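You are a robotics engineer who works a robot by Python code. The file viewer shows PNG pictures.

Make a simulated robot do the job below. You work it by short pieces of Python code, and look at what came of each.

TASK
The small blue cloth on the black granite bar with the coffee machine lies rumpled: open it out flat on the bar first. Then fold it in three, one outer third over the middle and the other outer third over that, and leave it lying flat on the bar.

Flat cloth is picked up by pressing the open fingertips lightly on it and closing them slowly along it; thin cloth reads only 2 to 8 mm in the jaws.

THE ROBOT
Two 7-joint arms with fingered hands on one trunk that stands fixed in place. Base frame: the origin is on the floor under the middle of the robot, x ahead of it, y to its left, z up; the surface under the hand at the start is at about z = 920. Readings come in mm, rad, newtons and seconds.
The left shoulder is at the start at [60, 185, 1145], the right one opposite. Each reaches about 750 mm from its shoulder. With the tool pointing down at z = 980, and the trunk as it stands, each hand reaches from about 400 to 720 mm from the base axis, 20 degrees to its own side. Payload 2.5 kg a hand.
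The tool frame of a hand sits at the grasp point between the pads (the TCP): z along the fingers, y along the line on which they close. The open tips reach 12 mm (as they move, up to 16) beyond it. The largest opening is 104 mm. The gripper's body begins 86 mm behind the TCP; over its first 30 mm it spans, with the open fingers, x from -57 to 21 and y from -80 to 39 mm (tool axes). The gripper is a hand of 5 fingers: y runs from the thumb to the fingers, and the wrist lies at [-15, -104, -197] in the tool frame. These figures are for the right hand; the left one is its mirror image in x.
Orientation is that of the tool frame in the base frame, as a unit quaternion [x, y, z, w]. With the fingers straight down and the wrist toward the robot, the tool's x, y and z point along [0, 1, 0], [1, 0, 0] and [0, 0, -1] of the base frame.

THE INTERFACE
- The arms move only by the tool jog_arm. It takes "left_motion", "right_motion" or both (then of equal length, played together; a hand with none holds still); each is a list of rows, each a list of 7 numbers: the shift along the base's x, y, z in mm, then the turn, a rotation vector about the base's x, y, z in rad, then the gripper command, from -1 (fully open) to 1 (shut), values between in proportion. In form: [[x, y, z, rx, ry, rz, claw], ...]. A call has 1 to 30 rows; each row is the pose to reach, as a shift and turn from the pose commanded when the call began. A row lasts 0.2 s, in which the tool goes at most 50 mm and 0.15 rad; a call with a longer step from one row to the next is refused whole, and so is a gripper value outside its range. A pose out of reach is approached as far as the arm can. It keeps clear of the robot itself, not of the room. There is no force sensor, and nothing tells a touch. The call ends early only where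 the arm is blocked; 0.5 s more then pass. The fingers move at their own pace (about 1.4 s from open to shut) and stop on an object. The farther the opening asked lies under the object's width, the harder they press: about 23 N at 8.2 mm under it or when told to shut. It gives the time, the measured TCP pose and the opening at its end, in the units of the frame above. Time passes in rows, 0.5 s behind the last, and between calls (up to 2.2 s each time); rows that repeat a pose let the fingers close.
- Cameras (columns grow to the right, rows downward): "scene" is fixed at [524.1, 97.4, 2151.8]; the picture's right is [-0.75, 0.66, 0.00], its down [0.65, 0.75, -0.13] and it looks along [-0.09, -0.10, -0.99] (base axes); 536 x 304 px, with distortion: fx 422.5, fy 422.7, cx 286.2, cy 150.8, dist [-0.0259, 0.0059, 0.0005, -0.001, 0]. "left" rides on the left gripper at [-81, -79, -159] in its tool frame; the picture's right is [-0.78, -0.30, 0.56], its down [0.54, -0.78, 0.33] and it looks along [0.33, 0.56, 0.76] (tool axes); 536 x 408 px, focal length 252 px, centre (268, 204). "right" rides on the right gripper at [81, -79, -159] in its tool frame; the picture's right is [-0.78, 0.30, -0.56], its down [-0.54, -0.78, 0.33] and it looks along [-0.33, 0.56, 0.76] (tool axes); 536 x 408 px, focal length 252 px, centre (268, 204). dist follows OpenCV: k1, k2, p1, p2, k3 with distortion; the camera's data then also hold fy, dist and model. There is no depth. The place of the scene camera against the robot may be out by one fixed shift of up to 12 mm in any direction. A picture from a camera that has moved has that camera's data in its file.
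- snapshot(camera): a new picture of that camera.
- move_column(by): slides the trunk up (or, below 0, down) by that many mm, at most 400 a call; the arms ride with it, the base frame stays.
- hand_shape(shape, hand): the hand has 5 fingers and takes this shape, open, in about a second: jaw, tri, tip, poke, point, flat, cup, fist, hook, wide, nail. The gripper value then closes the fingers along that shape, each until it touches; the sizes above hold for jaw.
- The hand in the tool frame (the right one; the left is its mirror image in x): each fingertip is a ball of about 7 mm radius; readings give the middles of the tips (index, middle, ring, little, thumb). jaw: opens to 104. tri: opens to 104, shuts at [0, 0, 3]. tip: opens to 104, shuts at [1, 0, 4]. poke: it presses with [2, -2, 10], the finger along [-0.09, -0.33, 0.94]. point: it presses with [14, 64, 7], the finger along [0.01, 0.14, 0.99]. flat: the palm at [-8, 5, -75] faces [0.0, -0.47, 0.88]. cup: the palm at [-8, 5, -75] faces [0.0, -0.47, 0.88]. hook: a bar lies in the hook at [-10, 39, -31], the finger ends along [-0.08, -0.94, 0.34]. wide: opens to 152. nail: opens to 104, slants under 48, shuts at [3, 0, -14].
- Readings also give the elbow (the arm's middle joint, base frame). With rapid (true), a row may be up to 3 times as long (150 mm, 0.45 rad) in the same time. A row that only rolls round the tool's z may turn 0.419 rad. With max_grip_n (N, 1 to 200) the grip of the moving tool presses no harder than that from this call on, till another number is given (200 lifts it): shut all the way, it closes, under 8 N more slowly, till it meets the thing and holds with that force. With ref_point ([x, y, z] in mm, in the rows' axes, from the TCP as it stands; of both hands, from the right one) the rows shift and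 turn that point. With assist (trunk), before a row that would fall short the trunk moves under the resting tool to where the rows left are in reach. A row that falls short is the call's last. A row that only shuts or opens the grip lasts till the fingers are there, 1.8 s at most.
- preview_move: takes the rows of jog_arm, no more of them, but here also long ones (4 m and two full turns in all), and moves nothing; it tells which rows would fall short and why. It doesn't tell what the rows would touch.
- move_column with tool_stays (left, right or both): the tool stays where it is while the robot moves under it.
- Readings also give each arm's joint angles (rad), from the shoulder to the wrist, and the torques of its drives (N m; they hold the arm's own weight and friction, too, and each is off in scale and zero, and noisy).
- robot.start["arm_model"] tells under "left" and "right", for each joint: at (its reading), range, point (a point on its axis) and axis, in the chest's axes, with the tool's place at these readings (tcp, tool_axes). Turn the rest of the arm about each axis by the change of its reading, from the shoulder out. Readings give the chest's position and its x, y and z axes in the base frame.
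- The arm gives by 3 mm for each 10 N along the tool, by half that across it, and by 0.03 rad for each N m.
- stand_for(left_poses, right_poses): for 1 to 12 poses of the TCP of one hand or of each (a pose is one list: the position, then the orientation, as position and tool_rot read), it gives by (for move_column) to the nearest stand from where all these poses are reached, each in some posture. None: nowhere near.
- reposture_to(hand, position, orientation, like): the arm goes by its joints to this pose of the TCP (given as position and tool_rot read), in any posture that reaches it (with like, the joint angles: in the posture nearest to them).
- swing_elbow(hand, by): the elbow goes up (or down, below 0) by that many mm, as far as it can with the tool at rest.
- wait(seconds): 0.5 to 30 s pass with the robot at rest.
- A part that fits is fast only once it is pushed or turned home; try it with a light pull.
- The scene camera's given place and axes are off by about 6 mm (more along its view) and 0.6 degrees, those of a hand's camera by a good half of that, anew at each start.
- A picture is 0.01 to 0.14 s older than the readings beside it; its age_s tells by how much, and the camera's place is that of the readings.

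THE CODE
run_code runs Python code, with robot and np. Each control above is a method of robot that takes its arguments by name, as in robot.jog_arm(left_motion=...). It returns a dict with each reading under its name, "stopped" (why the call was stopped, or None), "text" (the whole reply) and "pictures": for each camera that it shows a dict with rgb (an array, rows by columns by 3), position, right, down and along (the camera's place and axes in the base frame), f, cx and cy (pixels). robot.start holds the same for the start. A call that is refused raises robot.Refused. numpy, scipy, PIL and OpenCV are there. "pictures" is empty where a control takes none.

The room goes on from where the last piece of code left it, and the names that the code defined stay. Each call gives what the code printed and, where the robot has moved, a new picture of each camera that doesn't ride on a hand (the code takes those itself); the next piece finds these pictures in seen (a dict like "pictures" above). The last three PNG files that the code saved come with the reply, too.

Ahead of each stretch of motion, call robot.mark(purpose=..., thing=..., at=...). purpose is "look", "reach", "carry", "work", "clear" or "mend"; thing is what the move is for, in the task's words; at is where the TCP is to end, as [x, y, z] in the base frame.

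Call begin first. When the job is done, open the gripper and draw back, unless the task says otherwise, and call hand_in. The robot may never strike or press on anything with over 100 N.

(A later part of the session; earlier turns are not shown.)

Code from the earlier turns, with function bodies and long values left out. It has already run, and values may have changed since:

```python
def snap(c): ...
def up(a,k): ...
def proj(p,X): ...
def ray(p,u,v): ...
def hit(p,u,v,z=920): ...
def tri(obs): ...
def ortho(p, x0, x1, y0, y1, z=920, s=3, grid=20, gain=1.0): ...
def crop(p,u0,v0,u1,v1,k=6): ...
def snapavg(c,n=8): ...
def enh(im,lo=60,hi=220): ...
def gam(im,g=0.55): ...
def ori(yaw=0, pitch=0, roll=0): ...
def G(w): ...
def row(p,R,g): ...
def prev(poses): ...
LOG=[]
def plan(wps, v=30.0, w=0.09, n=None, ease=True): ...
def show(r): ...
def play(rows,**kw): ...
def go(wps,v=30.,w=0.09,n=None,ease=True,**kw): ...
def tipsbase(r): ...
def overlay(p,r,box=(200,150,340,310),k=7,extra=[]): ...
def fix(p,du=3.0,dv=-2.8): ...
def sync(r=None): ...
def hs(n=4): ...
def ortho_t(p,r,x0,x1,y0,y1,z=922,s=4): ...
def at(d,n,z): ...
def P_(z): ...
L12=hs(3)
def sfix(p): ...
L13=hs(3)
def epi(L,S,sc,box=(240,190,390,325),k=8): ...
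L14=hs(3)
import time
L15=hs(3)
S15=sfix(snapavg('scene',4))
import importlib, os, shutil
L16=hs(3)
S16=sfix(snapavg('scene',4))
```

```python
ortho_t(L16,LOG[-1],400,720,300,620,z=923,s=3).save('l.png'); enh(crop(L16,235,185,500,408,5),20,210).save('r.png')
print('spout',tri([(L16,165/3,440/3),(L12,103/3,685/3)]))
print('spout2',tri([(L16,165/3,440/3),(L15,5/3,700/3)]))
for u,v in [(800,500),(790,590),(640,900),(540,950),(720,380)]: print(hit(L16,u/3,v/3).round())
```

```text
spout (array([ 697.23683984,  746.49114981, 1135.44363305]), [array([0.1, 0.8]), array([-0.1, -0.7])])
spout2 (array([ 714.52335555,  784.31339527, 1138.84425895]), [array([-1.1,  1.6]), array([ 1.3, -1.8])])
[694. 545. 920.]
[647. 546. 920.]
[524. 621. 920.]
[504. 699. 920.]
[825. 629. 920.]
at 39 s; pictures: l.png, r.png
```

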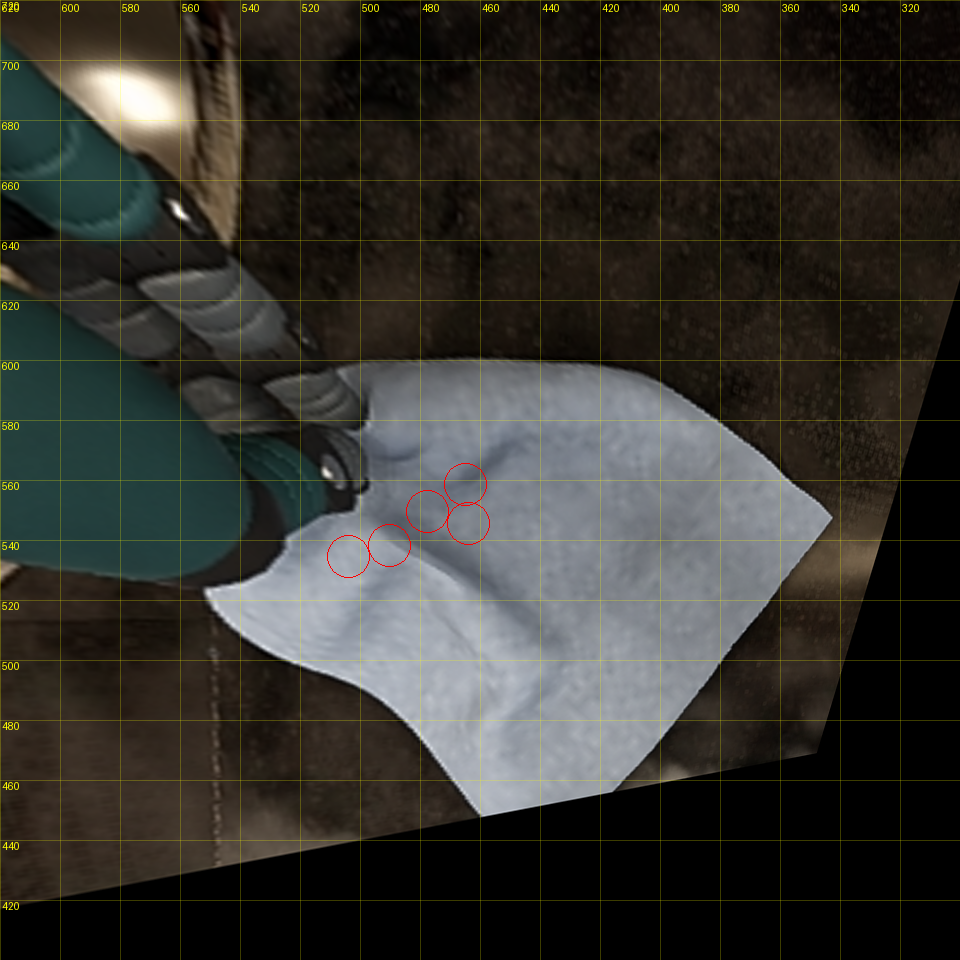

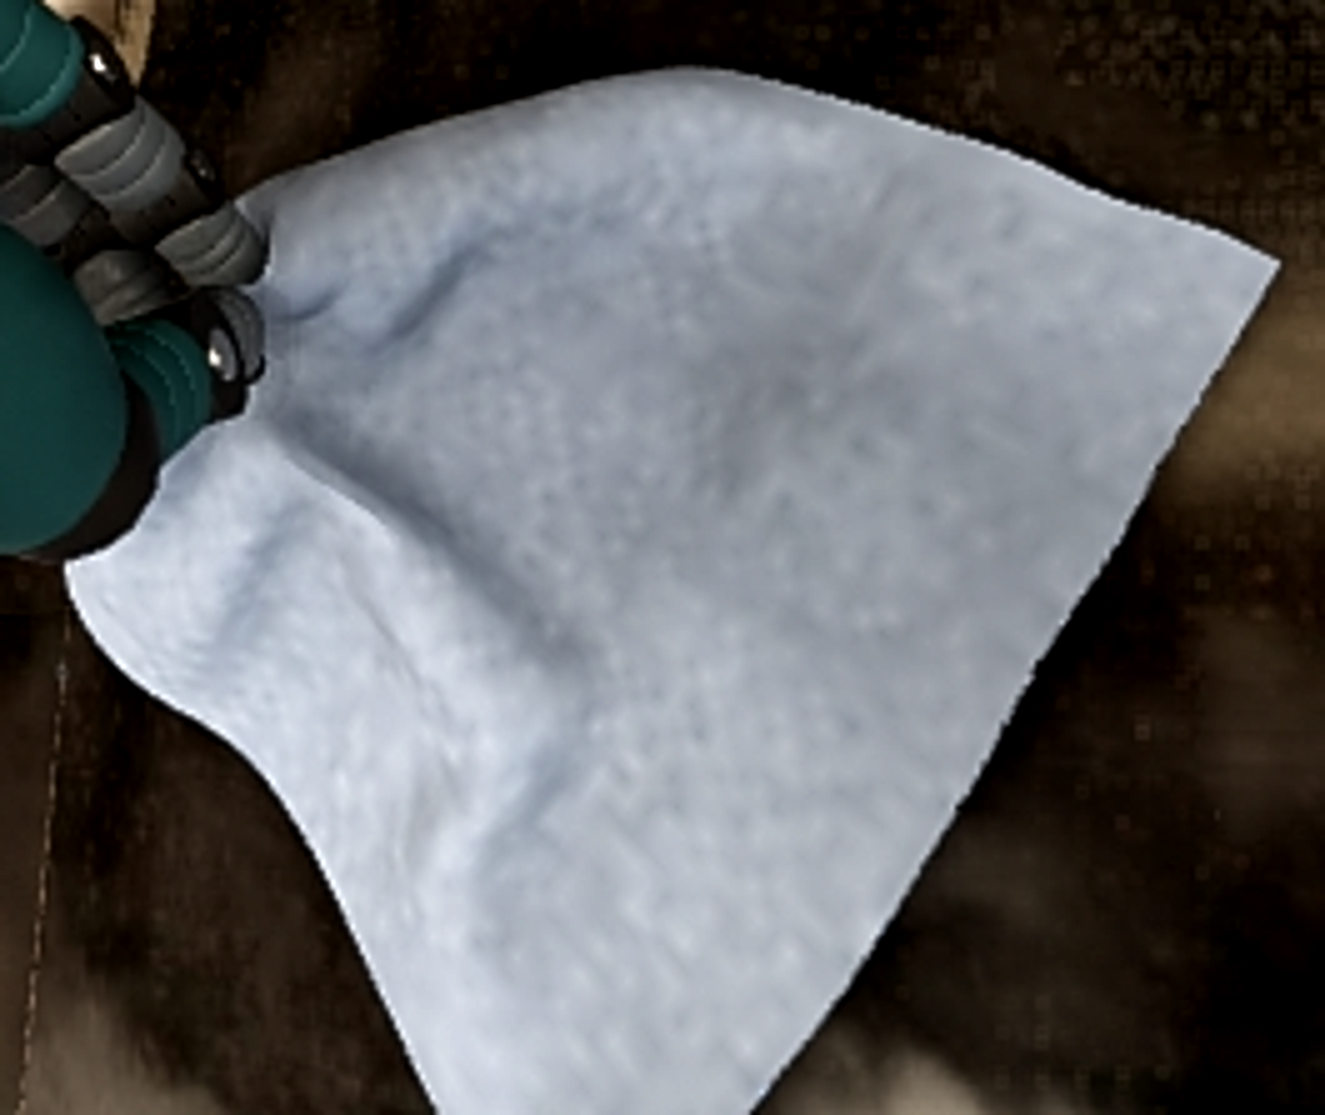

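```python
src='''
import numpy as np, scipy.sparse as sp, copy
from scipy.spatial.transform import Rotation as Rot
from PIL import Image, ImageDraw
class Cloth:
    def __init__(s,N=13,L=160.,c=16.,mu=0.5,muc=0.5,shear=0.1,th=2.5,damp=3.0):
        s.N=N;h=L/(N-1);s.h=h;s.mu=mu;s.muc=muc;s.th=th;s.damp=damp;s.L=L
        I=lambda i,j:i*N+j
        s.uv=np.array([[i*h,j*h] for i in range(N) for j in range(N)])
        T=[];E=[];K=[]
        for i in range(N):
            for j in range(N):
                if i<N-1:E.append((I(i,j),I(i+1,j)));K.append(1)
                if j<N-1:E.append((I(i,j),I(i,j+1)));K.append(1)
                if i<N-1 and j<N-1:
                    a,b,c_,d=I(i,j),I(i+1,j),I(i+1,j+1),I(i,j+1)
                    if (i+j)%2: T+=[(a,b,c_),(a,c_,d)];E.append((a,c_))
                    else: T+=[(a,b,d),(b,c_,d)];E.append((b,d))
                    K.append(shear)
        s.T=np.array(T);s.E=np.array(E);n=N*N
        s.k=np.array(K)*3e5
        s.l0=np.linalg.norm(s.uv[s.E[:,0]]-s.uv[s.E[:,1]],axis=1)
        s.D=sp.csr_matrix((np.r_[np.ones(len(E)),-np.ones(len(E))],(np.r_[np.arange(len(E)),np.arange(len(E))],np.r_[s.E[:,1],s.E[:,0]])),shape=(len(E),n));s.Dt=s.D.T.tocsr()
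        m=np.zeros(n)
        for t in T: m[list(t)]+=1/6
        s.m=np.maximum(m,0.4)[:,None]
        Q=np.zeros((n,n))
        for i in range(N):
            for j in range(N):
                for idx,w,f in ([([I(i-1,j),I(i,j),I(i+1,j)],[1,-2,1],.5 if j in(0,N-1) else 1)] if 0<i<N-1 else [])+([([I(i,j-1),I(i,j),I(i,j+1)],[1,-2,1],.5 if i in(0,N-1) else 1)] if 0<j<N-1 else [])+([([I(i,j),I(i+1,j),I(i+1,j+1),I(i,j+1)],[1,-1,1,-1],2)] if i<N-1 and j<N-1 else []):
                    Q[np.ix_(idx,idx)]+=f*np.outer(w,w)
        s.Q=sp.csr_matrix(Q*9810*c**3/h**4)
        s.x=np.c_[s.uv,np.zeros(n)];s.v=np.zeros((n,3));s.pins=None;s.dt=6e-4;s.t=0;s.step_i=0
        s.far=np.linalg.norm(s.uv[:,None]-s.uv[s.T].mean(1)[None],axis=2)>1.3*h
        s.pv=np.zeros(0,int);s.pt=s.pv;s.side=np.zeros((n,len(T)))
    def broad(s):
        x=s.x;A,B,C=x[s.T[:,0]],x[s.T[:,1]],x[s.T[:,2]];cen=(A+B+C)/3
        nr=np.cross(B-A,C-A);nr/=np.linalg.norm(nr,axis=1)[:,None]+1e-9
        d2=(x**2).sum(1)[:,None]+(cen**2).sum(1)[None]-2*x@cen.T
        sd=x@nr.T-(cen*nr).sum(1)[None]
        M=s.far&(d2<(0.8*s.h+3)**2)&(abs(sd)<s.th+4)
        s.side=np.where(M,np.where((s.side==0)|(abs(sd)>s.th),np.sign(sd),s.side),0)
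        pv,pt=np.nonzero(M)
        e1=(B-A)[pt];e2=(C-A)[pt];w=x[pv]-A[pt]
        a,b,c=(e1*e1).sum(1),(e1*e2).sum(1),(e2*e2).sum(1);d,e=(w*e1).sum(1),(w*e2).sum(1);den=a*c-b*b+1e-9
        u=(c*d-b*e)/den;v=(a*e-b*d)/den;ok=(u>-.08)&(v>-.08)&(u+v<1.08)
        s.side[pv[~ok],pt[~ok]]=0
        pv,pt,u,v=pv[ok],pt[ok],u[ok],v[ok];k=len(pv);s.nc=k
        if k:
            s.cn=nr[pt]*s.side[pv,pt][:,None]
            s.J=sp.csr_matrix((np.c_[np.ones(k),-(1-u-v),-u,-v].ravel(),np.c_[pv,s.T[pt]].ravel(),np.arange(0,4*k+1,4)),shape=(k,len(x)));s.Jt=s.J.T.tocsr()
    def step(s,pinpos=None,balls=None,ground=True):
        if s.step_i%10==0:s.broad()
        s.step_i+=1;dt=s.dt;x=s.x;v=s.v
        d=s.D@x;l=np.sqrt((d*d).sum(1));d/=l[:,None]
        f=s.k*(l-s.l0+2e-4*((s.D@v)*d).sum(1))
        F=-(s.Dt@(d*f[:,None]))-s.Q@(x+0.004*v)
        if s.nc:
            g=((s.J@x)*s.cn).sum(1);vr=s.J@v;vn=(vr*s.cn).sum(1)
            fn=np.where(g<s.th,np.maximum(4e4*(s.th-g)-40*vn,0),0);vt=vr-vn[:,None]*s.cn;sp_=np.sqrt((vt*vt).sum(1))+1e-6
            F+=s.Jt@(fn[:,None]*s.cn-vt*np.minimum(s.muc*fn/sp_,200)[:,None])
        if balls is not None:
            cen,vel,rad,mub=balls
            P=s.samp@x
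            for c,vb in zip(cen,vel):
                w=P-c;r=np.sqrt((w*w).sum(1));ii=np.nonzero(r<rad)[0]
                if len(ii):
                    nn=w[ii]/r[ii,None];W=s.sampd[ii];vr=W@v-vb;vn=(vr*nn).sum(1);fn=np.maximum(3e4*(rad-r[ii])-20*vn,0)
                    vt=vr-vn[:,None]*nn;sp_=np.sqrt((vt*vt).sum(1))+1e-6
                    F+=W.T@(fn[:,None]*nn-vt*np.minimum(mub*fn/sp_,150)[:,None])
        v=v+dt*F/s.m;v[:,2]-=9810*dt;v*=1-s.damp*dt
        if ground:
            jn=np.maximum(-(x[:,2]/dt+v[:,2]),0);v[:,2]+=jn
            vt=np.sqrt(v[:,0]**2+v[:,1]**2)+1e-9;v[:,:2]*=np.maximum(1-s.mu*jn/vt,0)[:,None]
        if pinpos is not None: v[s.pins]=(pinpos-x[s.pins])/dt
        s.v=v;s.x=x+dt*v;s.t+=dt
    def mksamp(s):
        rows=[];n=len(s.x)
        for t in s.T:
            for w in [(2/3,1/6,1/6),(1/6,2/3,1/6),(1/6,1/6,2/3)]:
                r=np.zeros(n);r[t]=w;rows.append(r)
        for e in s.E:
            for a in (1/3,2/3):
                r=np.zeros(n);r[e]=[a,1-a];rows.append(r)
        s.sampd=np.r_[np.array(rows),np.eye(n)];s.samp=sp.csr_matrix(s.sampd)
    def rest(s,T):
        for i in range(int(T/s.dt)):s.step(None if s.pins is None else s.hR.apply(s.loc)+s.hp)
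    def move(s,p,R,T):
        n=max(1,int(T/s.dt));p=np.array(p,float);a=(np.arange(n)+1)/n
        Rs=(Rot.from_rotvec(a[:,None]*(R*s.hR.inv()).as_rotvec())*s.hR).as_matrix();ps=s.hp+a[:,None]*(p-s.hp)
        for i in range(n): s.step(s.loc@Rs[i].T+ps[i])
        s.hp=p;s.hR=R
    def path(s,wps,v=90):
        for p,R in wps: s.move(p,R,max(np.linalg.norm(np.array(p)-s.hp)/v,(R*s.hR.inv()).magnitude()/0.8,0.05))
    def grab(s,pins,loc,p,R,T=0.6):
        s.pins=np.array(pins);s.loc=np.array(loc,float);s.hp=np.array(p,float);s.hR=R
        a=s.x[s.pins].copy();b=R.apply(s.loc)+s.hp;n=int(T/s.dt)
        for i in range(n):
            u=(i+1)/n;q=a+(b-a)*u;q[:,2]=a[:,2]+(b-a)[:,2]*np.sqrt(u);s.step(q)
    def draw(s,cx,cy,size=260,k=1.3,title='',side=True):
        W=int(size*k);im=Image.new('RGB',(W,W+(int(110*k) if side else 0)),(30,30,30));d=ImageDraw.Draw(im)
        X=s.x;nr=np.cross(X[s.T[:,1]]-X[s.T[:,0]],X[s.T[:,2]]-X[s.T[:,0]]);nr/=np.linalg.norm(nr,axis=1)[:,None];cen=X[s.T].mean(1)
        for t in np.argsort(cen[:,2]):
            sh=0.45+0.55*abs(nr[t]@[0.3,0.3,0.9]);col=(150,180,235) if nr[t,2]>0 else (235,170,120)
            d.polygon([(W/2-(X[i,1]-cy)*k,W/2-(X[i,0]-cx)*k) for i in s.T[t]],fill=tuple(int(c*sh) for c in col))
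        N=s.N;B=list(range(N))+list(range(2*N-1,N*N,N))+list(range(N*N-2,N*(N-1)-1,-1))+list(range(N*(N-2),-1,-N))
        d.line([(W/2-(X[i,1]-cy)*k,W/2-(X[i,0]-cx)*k) for i in B],fill=(255,255,0))
        if side:
            for j,col in ((0,(255,80,80)),(N//2,(255,255,255)),(N-1,(80,255,80))):
                d.line([(W/2+(X[i*N+j,0]-cx)*k,im.height-4-X[i*N+j,2]*k) for i in range(N)],fill=col)
        if s.pins is not None:
            a,b=W/2-(s.hp[1]-cy)*k,W/2-(s.hp[0]-cx)*k;d.ellipse([a-3,b-3,a+3,b+3],fill=(255,0,0))
        d.text((3,3),title,fill=(255,255,255));return im
def sheet(rows):
    w,h=rows[0][0].size;im=Image.new('RGB',((w+2)*max(map(len,rows)),(h+2)*len(rows)))
    for j,r in enumerate(rows):
        for i,a in enumerate(r): im.paste(a,(i*(w+2),j*(h+2)))
    return im
'''
open('mycloth.py','w').write(src); exec(src)
import copy
def H(x,y,z): return (x,y,z-921.5)
def replay(c=16,mu=0.5,var=0,**kw):
    C=Cloth(c=c,mu=mu,**kw); N=C.N
    C.x+=[470+36-160+ (0 if var==0 else -14),375-90,0]
    pins=[];loc=[]
    prof={0:[(12,2,-4),(11,1,8),(10,-1,-4),(9,-3,8)],1:[(12,3,9),(11,1.5,-4),(10,-1.5,-4),(9,-4,8)]}[var]
    for j,tx in ((7,-1.),(8,12.3)):
        for i,ty,tz in prof: pins.append(i*N+j);loc.append((tx,ty,tz))
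    C.grab(pins,loc,H(470,375,931),ori(0))
    C.path([(H(450,375,1000),ori(0)),(H(432,385,1129),ori(0))],150);C.rest(0.6)
    out=[C.draw(432,385,title=f'c{c} mu{mu} v{var} hang',side=False)]
    print(c,mu,var,'FR,FL,NR,NL',(C.x[[12*N,13*N-1,0,N-1]]-C.hp).round().tolist())
    C.path([(H(405,385,1092),ori(0)),(H(455,385,1048),ori(0,-3)),(H(515,385,995),ori(0,-6)),(H(555,385,957),ori(0,-9)),(H(578,385,940),ori(0,-10))],80);C.rest(.3)
    out.append(C.draw(530,385,side=False))
    C.path([(H(570,387,968),ori(0,-10)),(H(555,395,990),ori(5,-10,5))],60);C.rest(.3)
    out.append(C.draw(530,385,side=False))
    C.path([(H(556,425,990),ori(12,-10,7)),(H(548,465,977),ori(20,-10,8))],60);C.rest(.3)
    out.append(C.draw(530,440,side=False))
    return C,out
t=time.time(); rows=[]; SIM={}
for c,var in ((12,0),(17,0),(17,1)):
    C,o=replay(c,0.5,var); rows.append(o); SIM[c,var]=C
sheet(rows).save('s.png'); print(time.time()-t)
```

```text
12 0.5 0 FR,FL,NR,NL [[17.0, 13.0, -88.0], [50.0, 32.0, -7.0], [12.0, -23.0, -169.0], [10.0, 27.0, -143.0]]
17 0.5 0 FR,FL,NR,NL [[30.0, 52.0, -66.0], [47.0, 37.0, -2.0], [-11.0, -31.0, -168.0], [18.0, 43.0, -140.0]]
17 0.5 1 FR,FL,NR,NL [[29.0, 48.0, -66.0], [39.0, 41.0, -26.0], [-9.0, -30.0, -168.0], [15.0, 45.0, -140.0]]
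28.6614887714386
at 39 s; pictures: s.png
```

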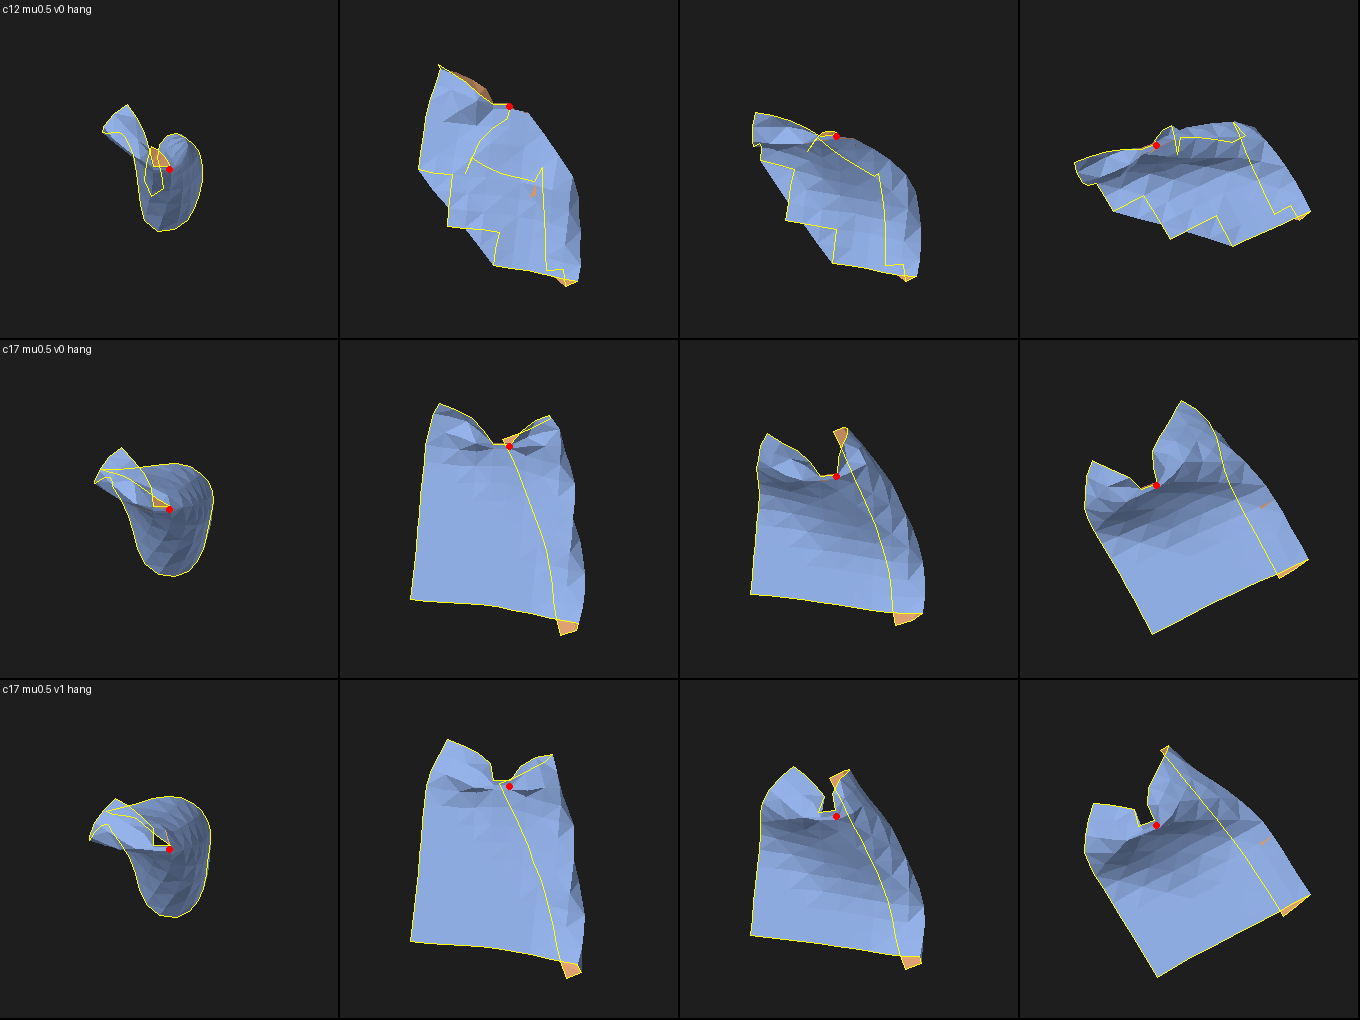

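```python
def mask(p):
    a=p['rgb'].astype(int); return (a[...,2]>95)&(a[...,2]-a[...,0]>5)&(a[...,2]>=a[...,1])
def simview(C,p,k=0.62):
    im=Image.fromarray(p['rgb']).crop((200,150,536,408)); d=ImageDraw.Draw(im); X=C.x+[0,0,921.5]; uv=proj(p,X)-[200,150]
    for e in C.E[C.k>=C.k.max()*0.999]: d.line([tuple(uv[e[0]]),tuple(uv[e[1]])],fill=(255,0,0))
    return im
def replay(c=16,mu=0.5,var=0,**kw):
    C=Cloth(c=c,mu=mu,**kw); N=C.N
    C.x+=[470+28-160,375-90,0]
    pins=[];loc=[]
    prof={0:[(12,2,-4),(11,1,8),(10,-1,-4),(9,-3,8)],1:[(12,3,9),(11,1.5,-4),(10,-1.5,-4),(9,-4,8)],2:[(12,2,0),(11,-2,-3),(10,-3,9)]}[var]
    for j,tx in ((7,-1.),(8,12.3)):
        for i,ty,tz in prof: pins.append(i*N+j);loc.append((tx,ty,tz))
    C.grab(pins,loc,H(470,375,931),ori(0))
    C.path([(H(450,375,1000),ori(0)),(H(432,385,1129),ori(0))],150);C.rest(0.6)
    out=[simview(C,L13)]; ImageDraw.Draw(out[0]).text((2,2),f'c{c} mu{mu} v{var} {kw}')
    C.path([(H(405,385,1092),ori(0)),(H(455,385,1048),ori(0,-3)),(H(515,385,995),ori(0,-6)),(H(555,385,957),ori(0,-9)),(H(578,385,940),ori(0,-10))],80);C.rest(.3)
    out.append(simview(C,L14))
    C.path([(H(570,387,968),ori(0,-10)),(H(555,395,990),ori(5,-10,5))],60);C.rest(.3)
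    out.append(simview(C,L15))
    C.path([(H(556,425,990),ori(12,-10,7)),(H(548,465,977),ori(20,-10,8))],60);C.rest(.3)
    out.append(simview(C,L16)); out.append(C.draw(530,440,k=1,size=258,side=False))
    return C,out
t=time.time(); rows=[]
for c,mu,var,sh in ((14,.5,0,.6),(16,.9,0,.6),(19,.9,0,.6),(19,.5,1,.6),(22,.9,1,.6)):
    C,o=replay(c,mu,var,shear=sh,muc=0.3); rows.append(o); SIM[c,mu,var,sh]=C
sheet(rows).save('s.png'); print(time.time()-t)
```

```text
48.7794303894043
at 39 s; pictures: s.png
```

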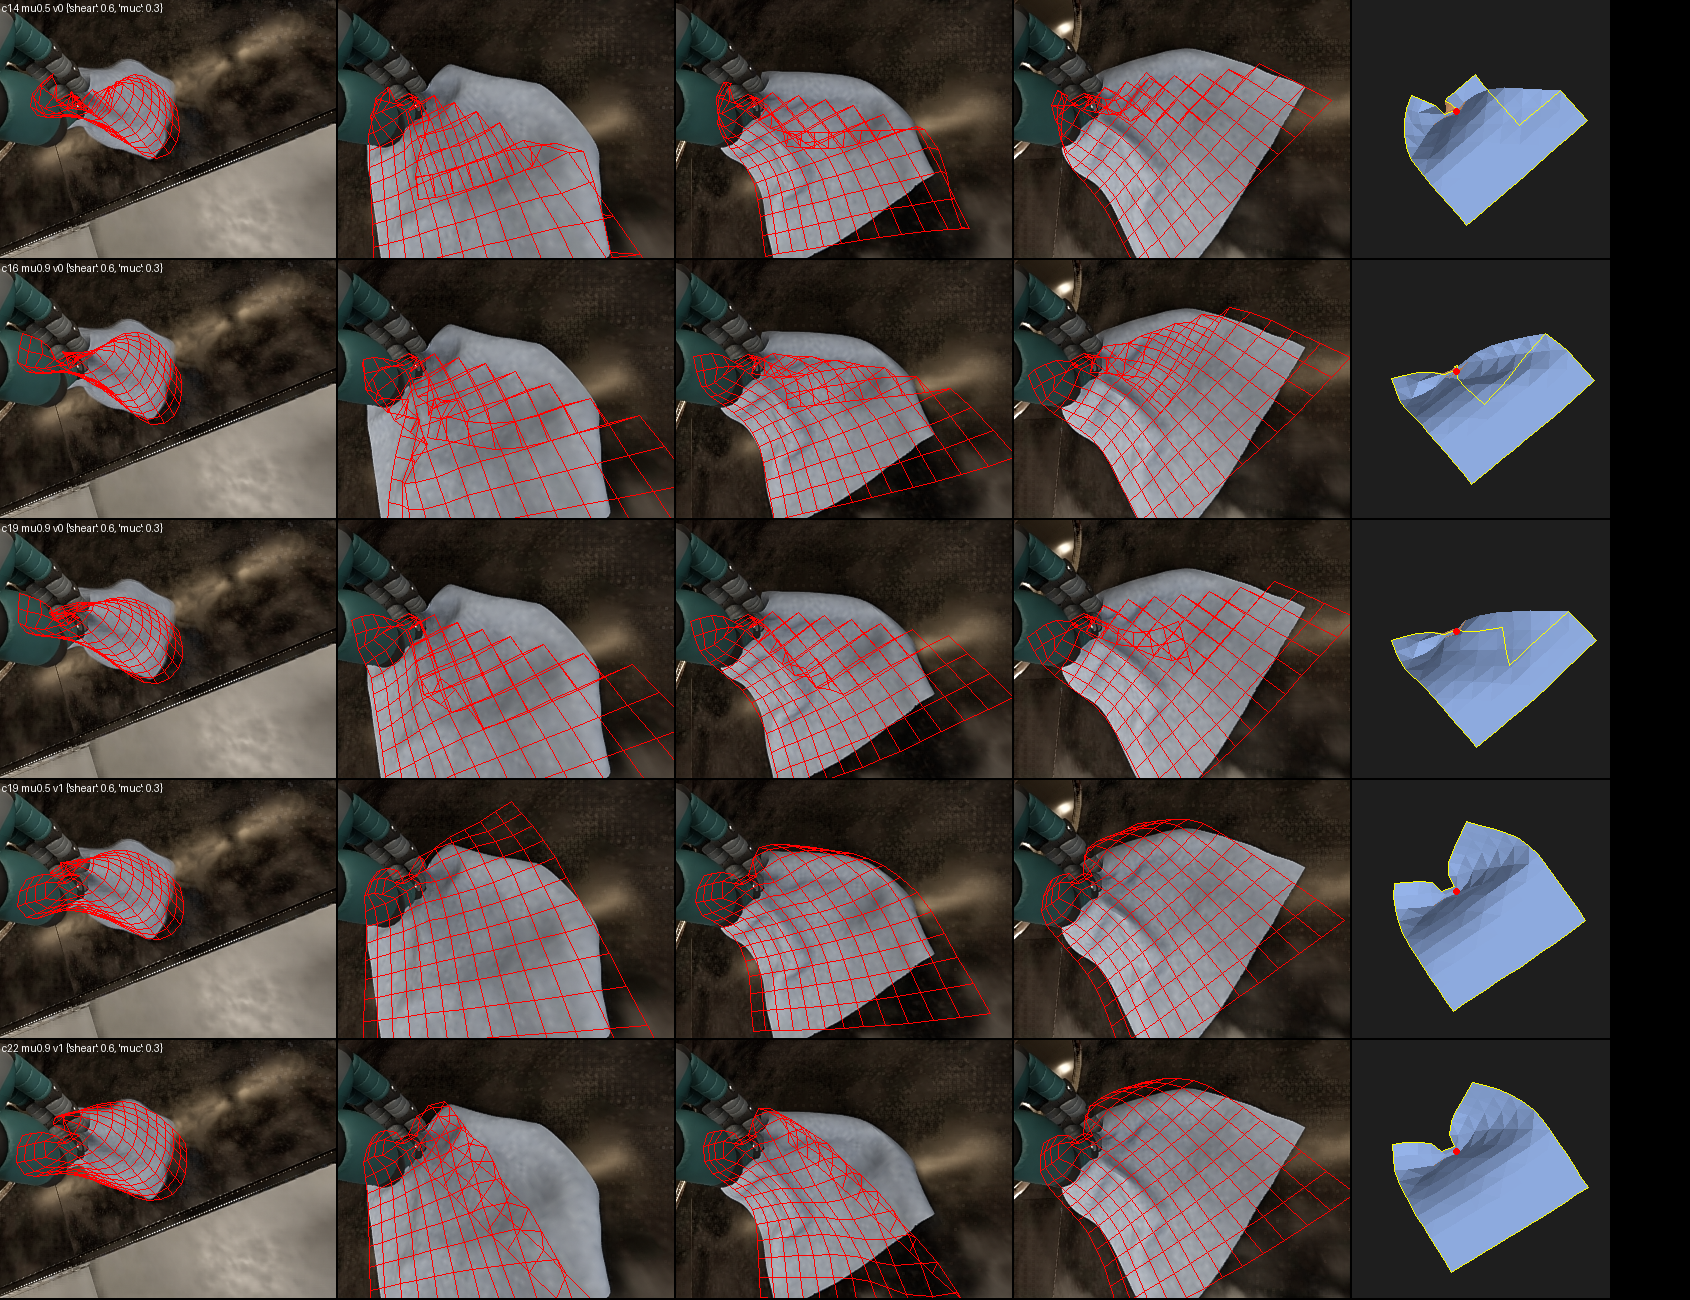

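```python
src=src.replace("damp=3.0):","damp=3.0,ax=1.0):").replace("[[i*h,j*h] for","[[i*h*ax,j*h] for"); exec(src); open('mycloth.py','w').write(src)
def replay(c=16,mu=0.5,var=0,ax=0.91,**kw):
    C=Cloth(c=c,mu=mu,ax=ax,**kw); N=C.N
    C.x+=[470+26-160*ax,375-90,0]
    pins=[];loc=[]
    prof={0:[(12,2,-4),(11,1,8),(10,-1,-4),(9,-3,8)],1:[(12,3,8),(11,1.5,-4),(10,-1.5,-4),(9,-4,8)],2:[(12,6,0),(11,2,11),(10,-1,0),(9,-6,11)]}[var]
    for j,tx in ((7,-1.),(8,12.3)):
        for i,ty,tz in prof: pins.append(i*N+j);loc.append((tx,ty,tz))
    C.grab(pins,loc,H(470,375,931),ori(0))
    C.path([(H(450,375,1000),ori(0)),(H(432,385,1129),ori(0))],150);C.rest(0.6)
    out=[simview(C,L13)]; ImageDraw.Draw(out[0]).text((2,2),f'c{c} mu{mu} v{var} {kw}')
    C.path([(H(405,385,1092),ori(0)),(H(455,385,1048),ori(0,-3)),(H(515,385,995),ori(0,-6)),(H(555,385,957),ori(0,-9)),(H(578,385,940),ori(0,-10))],80);C.rest(.3)
    out.append(simview(C,L14))
    C.path([(H(570,387,968),ori(0,-10)),(H(555,395,990),ori(5,-10,5))],60);C.rest(.3)
    out.append(simview(C,L15))
    C.path([(H(556,425,990),ori(12,-10,7)),(H(548,465,977),ori(20,-10,8))],60);C.rest(.3)
    out.append(simview(C,L16)); out.append(C.draw(530,440,k=1,size=258,side=False))
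    return C,out
t=time.time(); rows=[]; SIM={}
for c,mu,var,sh in ((16,.5,1,.3),(18,.6,1,.3),(20,.7,1,.3),(20,.5,2,.3),(23,.6,2,.3)):
    C,o=replay(c,mu,var,shear=sh,muc=0.4); rows.append(o); SIM[c,mu,var]=C
sheet(rows).save('s.png'); print(time.time()-t)
```

```text
43.67867374420166
at 39 s; pictures: s.png
```

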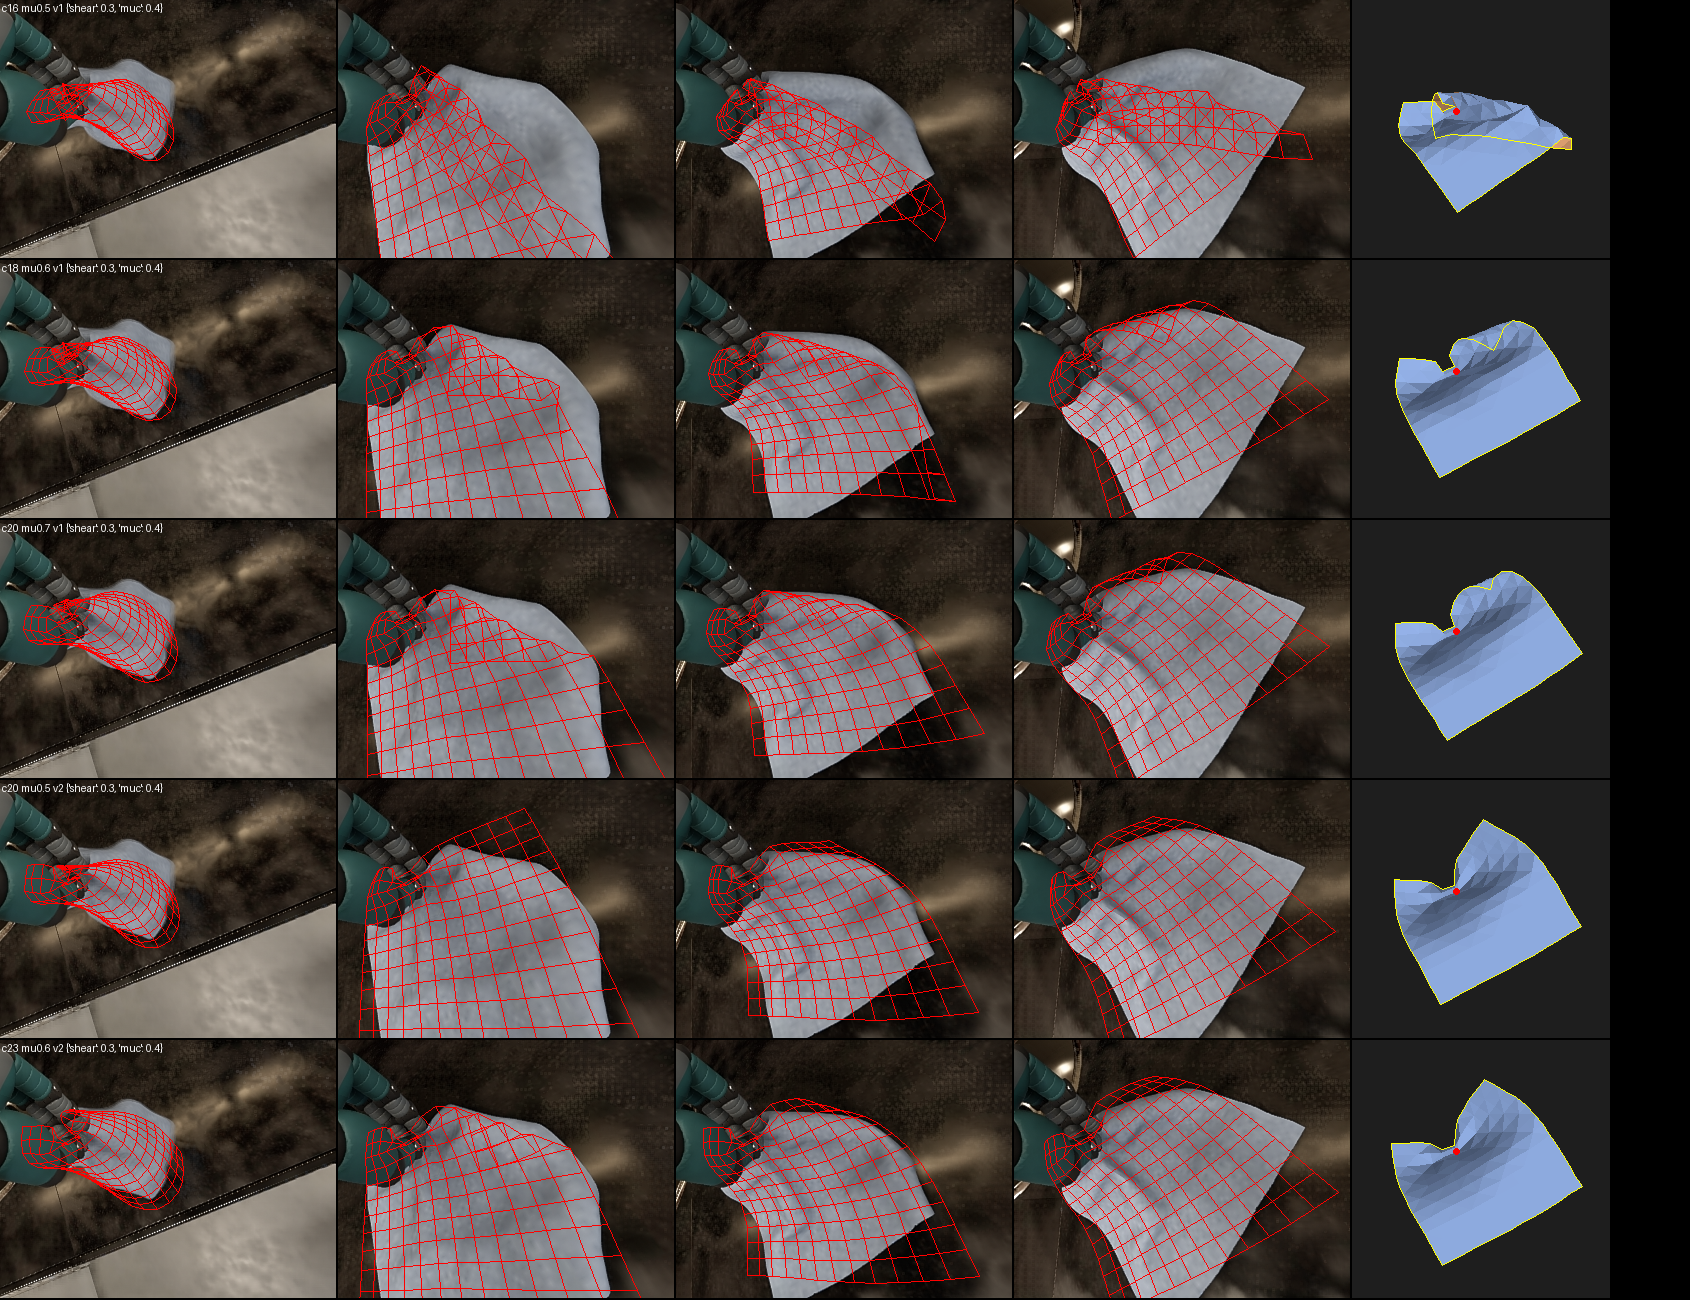

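```python
cands={
'direct':[(H(560,485,940),ori(25,-10,0))],
'arc':[(H(520,485,975),ori(30,-10,0)),(H(495,505,940),ori(45,-10,0))],
'slack':[(H(490,465,975),ori(15,-10,-5)),(H(480,480,945),ori(25,-10,-5)),(H(490,500,938),ori(35,-10,0))],
'up-back':[(H(520,445,1005),ori(10,-10,-10)),(H(480,460,975),ori(15,-10,-10)),(H(460,500,940),ori(35,-10,0))],
'back':[(H(500,460,965),ori(10,-10,-10)),(H(460,455,940),ori(20,-10,0))],
}
t=time.time(); rows=[]
for key in ((18,.6,1),(20,.7,1),(23,.6,2)):
    o=[]
    for n,w in cands.items():
        C=copy.deepcopy(SIM[key]); C.path(w,70); C.rest(.2); C.pins=None; C.rest(.5)
        o.append(C.draw(520,440,k=1,size=280,title=f'{key} {n}',side=False))
    rows.append(o)
sheet(rows).save('s.png'); print(time.time()-t)
```

```text
35.75615167617798
at 39 s; pictures: s.png
```

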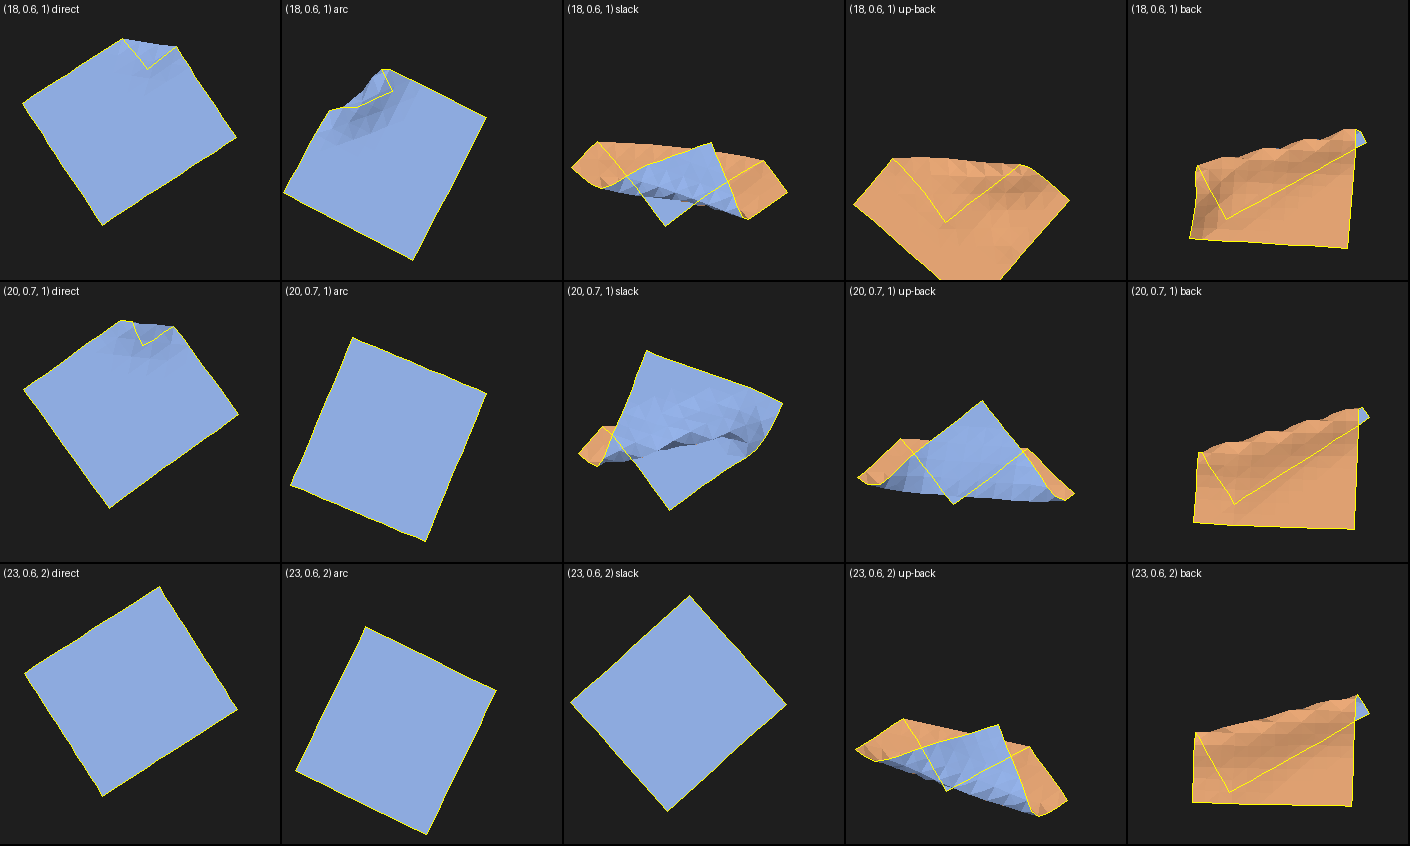

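```python
cands={
'arcHi':[(H(520,480,992),ori(30,-10,0)),(H(480,505,975),ori(45,-10,0)),(H(460,515,940),ori(55,-10,0))],
'arcHi yaw0':[(H(520,480,992),ori(10,-10,0)),(H(480,505,975),ori(10,-10,0)),(H(460,515,940),ori(20,-10,0))],
'arcHi roll-':[(H(520,480,990),ori(30,-10,-25)),(H(480,505,972),ori(45,-10,-25)),(H(460,515,942),ori(55,-10,-10))],
'arcHi p-40':[(H(520,480,990),ori(30,-40,0)),(H(480,505,972),ori(45,-40,0)),(H(460,515,942),ori(55,-30,0))],
'arcHi p+25':[(H(520,480,990),ori(30,20,0)),(H(480,505,972),ori(45,25,0)),(H(460,515,942),ori(55,25,0))],
'up,down':[(H(530,455,1000),ori(25,-30,-15)),(H(525,480,965),ori(30,-30,-15)),(H(530,500,940),ori(35,-20,-5))],
}
t=time.time(); rows=[]
for key in ((16,.5,1),(18,.6,1),(20,.7,1)):
    o=[]
    for n,w in cands.items():
        C=copy.deepcopy(SIM[key]); C.path(w,70); C.rest(.2); C.pins=None; C.rest(.5)
        o.append(C.draw(510,460,k=1,size=260,title=f'{key} {n}',side=False))
    rows.append(o)
sheet(rows).save('s.png'); print(time.time()-t)
```

```text
42.48493504524231
at 39 s; pictures: s.png
```

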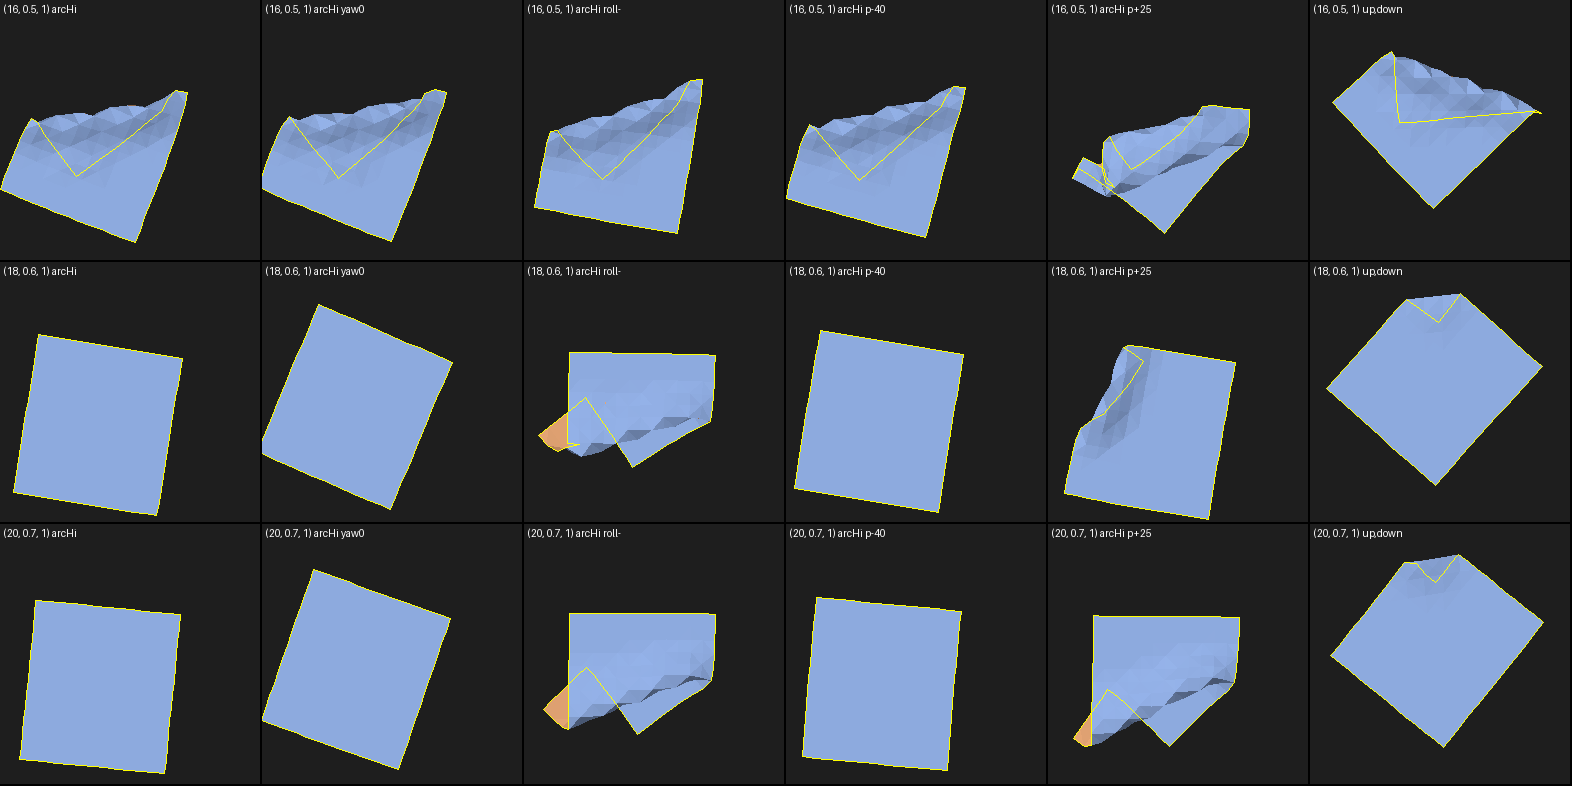

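```python
sync()
prev([((520,482,992),ori(25,-15,3)),((480,505,975),ori(32,-15,3)),((465,515,940),ori(40,-12,0))])
robot.mark(purpose='mend',thing='draw out the tucked corner of the small blue cloth',at=[478,506,972])
r=go([((520,482,992),ori(25,-15,5),1),((478,506,972),ori(32,-15,3),1)],v=14)
L17=hs(3); S17=sfix(snapavg('scene',4))
gam(up(L17['rgb'],3),0.7).save('l.png'); ortho_t(L17,r,360,680,320,640,z=923,s=3).save('s.png')
```

```text
every row is in reach
left fingertips at the last pose, as now bent (base frame): [[474.0, 517.0, 938.0], [461.0, 526.0, 939.0], [447.0, 535.0, 940.0], [437.0, 547.0, 953.0], [461.0, 511.0, 939.0]]
t 41.3 stop None pos [476.7, 504.5, 971.8] err [-1.3 -1.5 -0.2] roterr [-0.003  0.001 -0.003] w 0.9
  tips [[-4.0, 8.5, 5.1], [11.2, 5.0, 2.9], [27.4, -0.6, 1.1], [43.5, 3.2, -11.8], [0.0, -3.5, 1.0]]
  tips base [[486.8, 506.4, 968.9], [475.3, 517.0, 970.8], [461.7, 527.5, 971.9], [453.7, 540.6, 986.1], [474.0, 502.9, 969.9]]
  q [1.408, 1.541, -1.429, 1.726, 0.813, -0.972, 0.981] tau [5.65, 2.05, 5.57, -0.17, -0.78, 0.39, 0.02] elbow [86.3, 455.2, 1145.4]
at 41 s; pictures: scene, l.png, s.png
```

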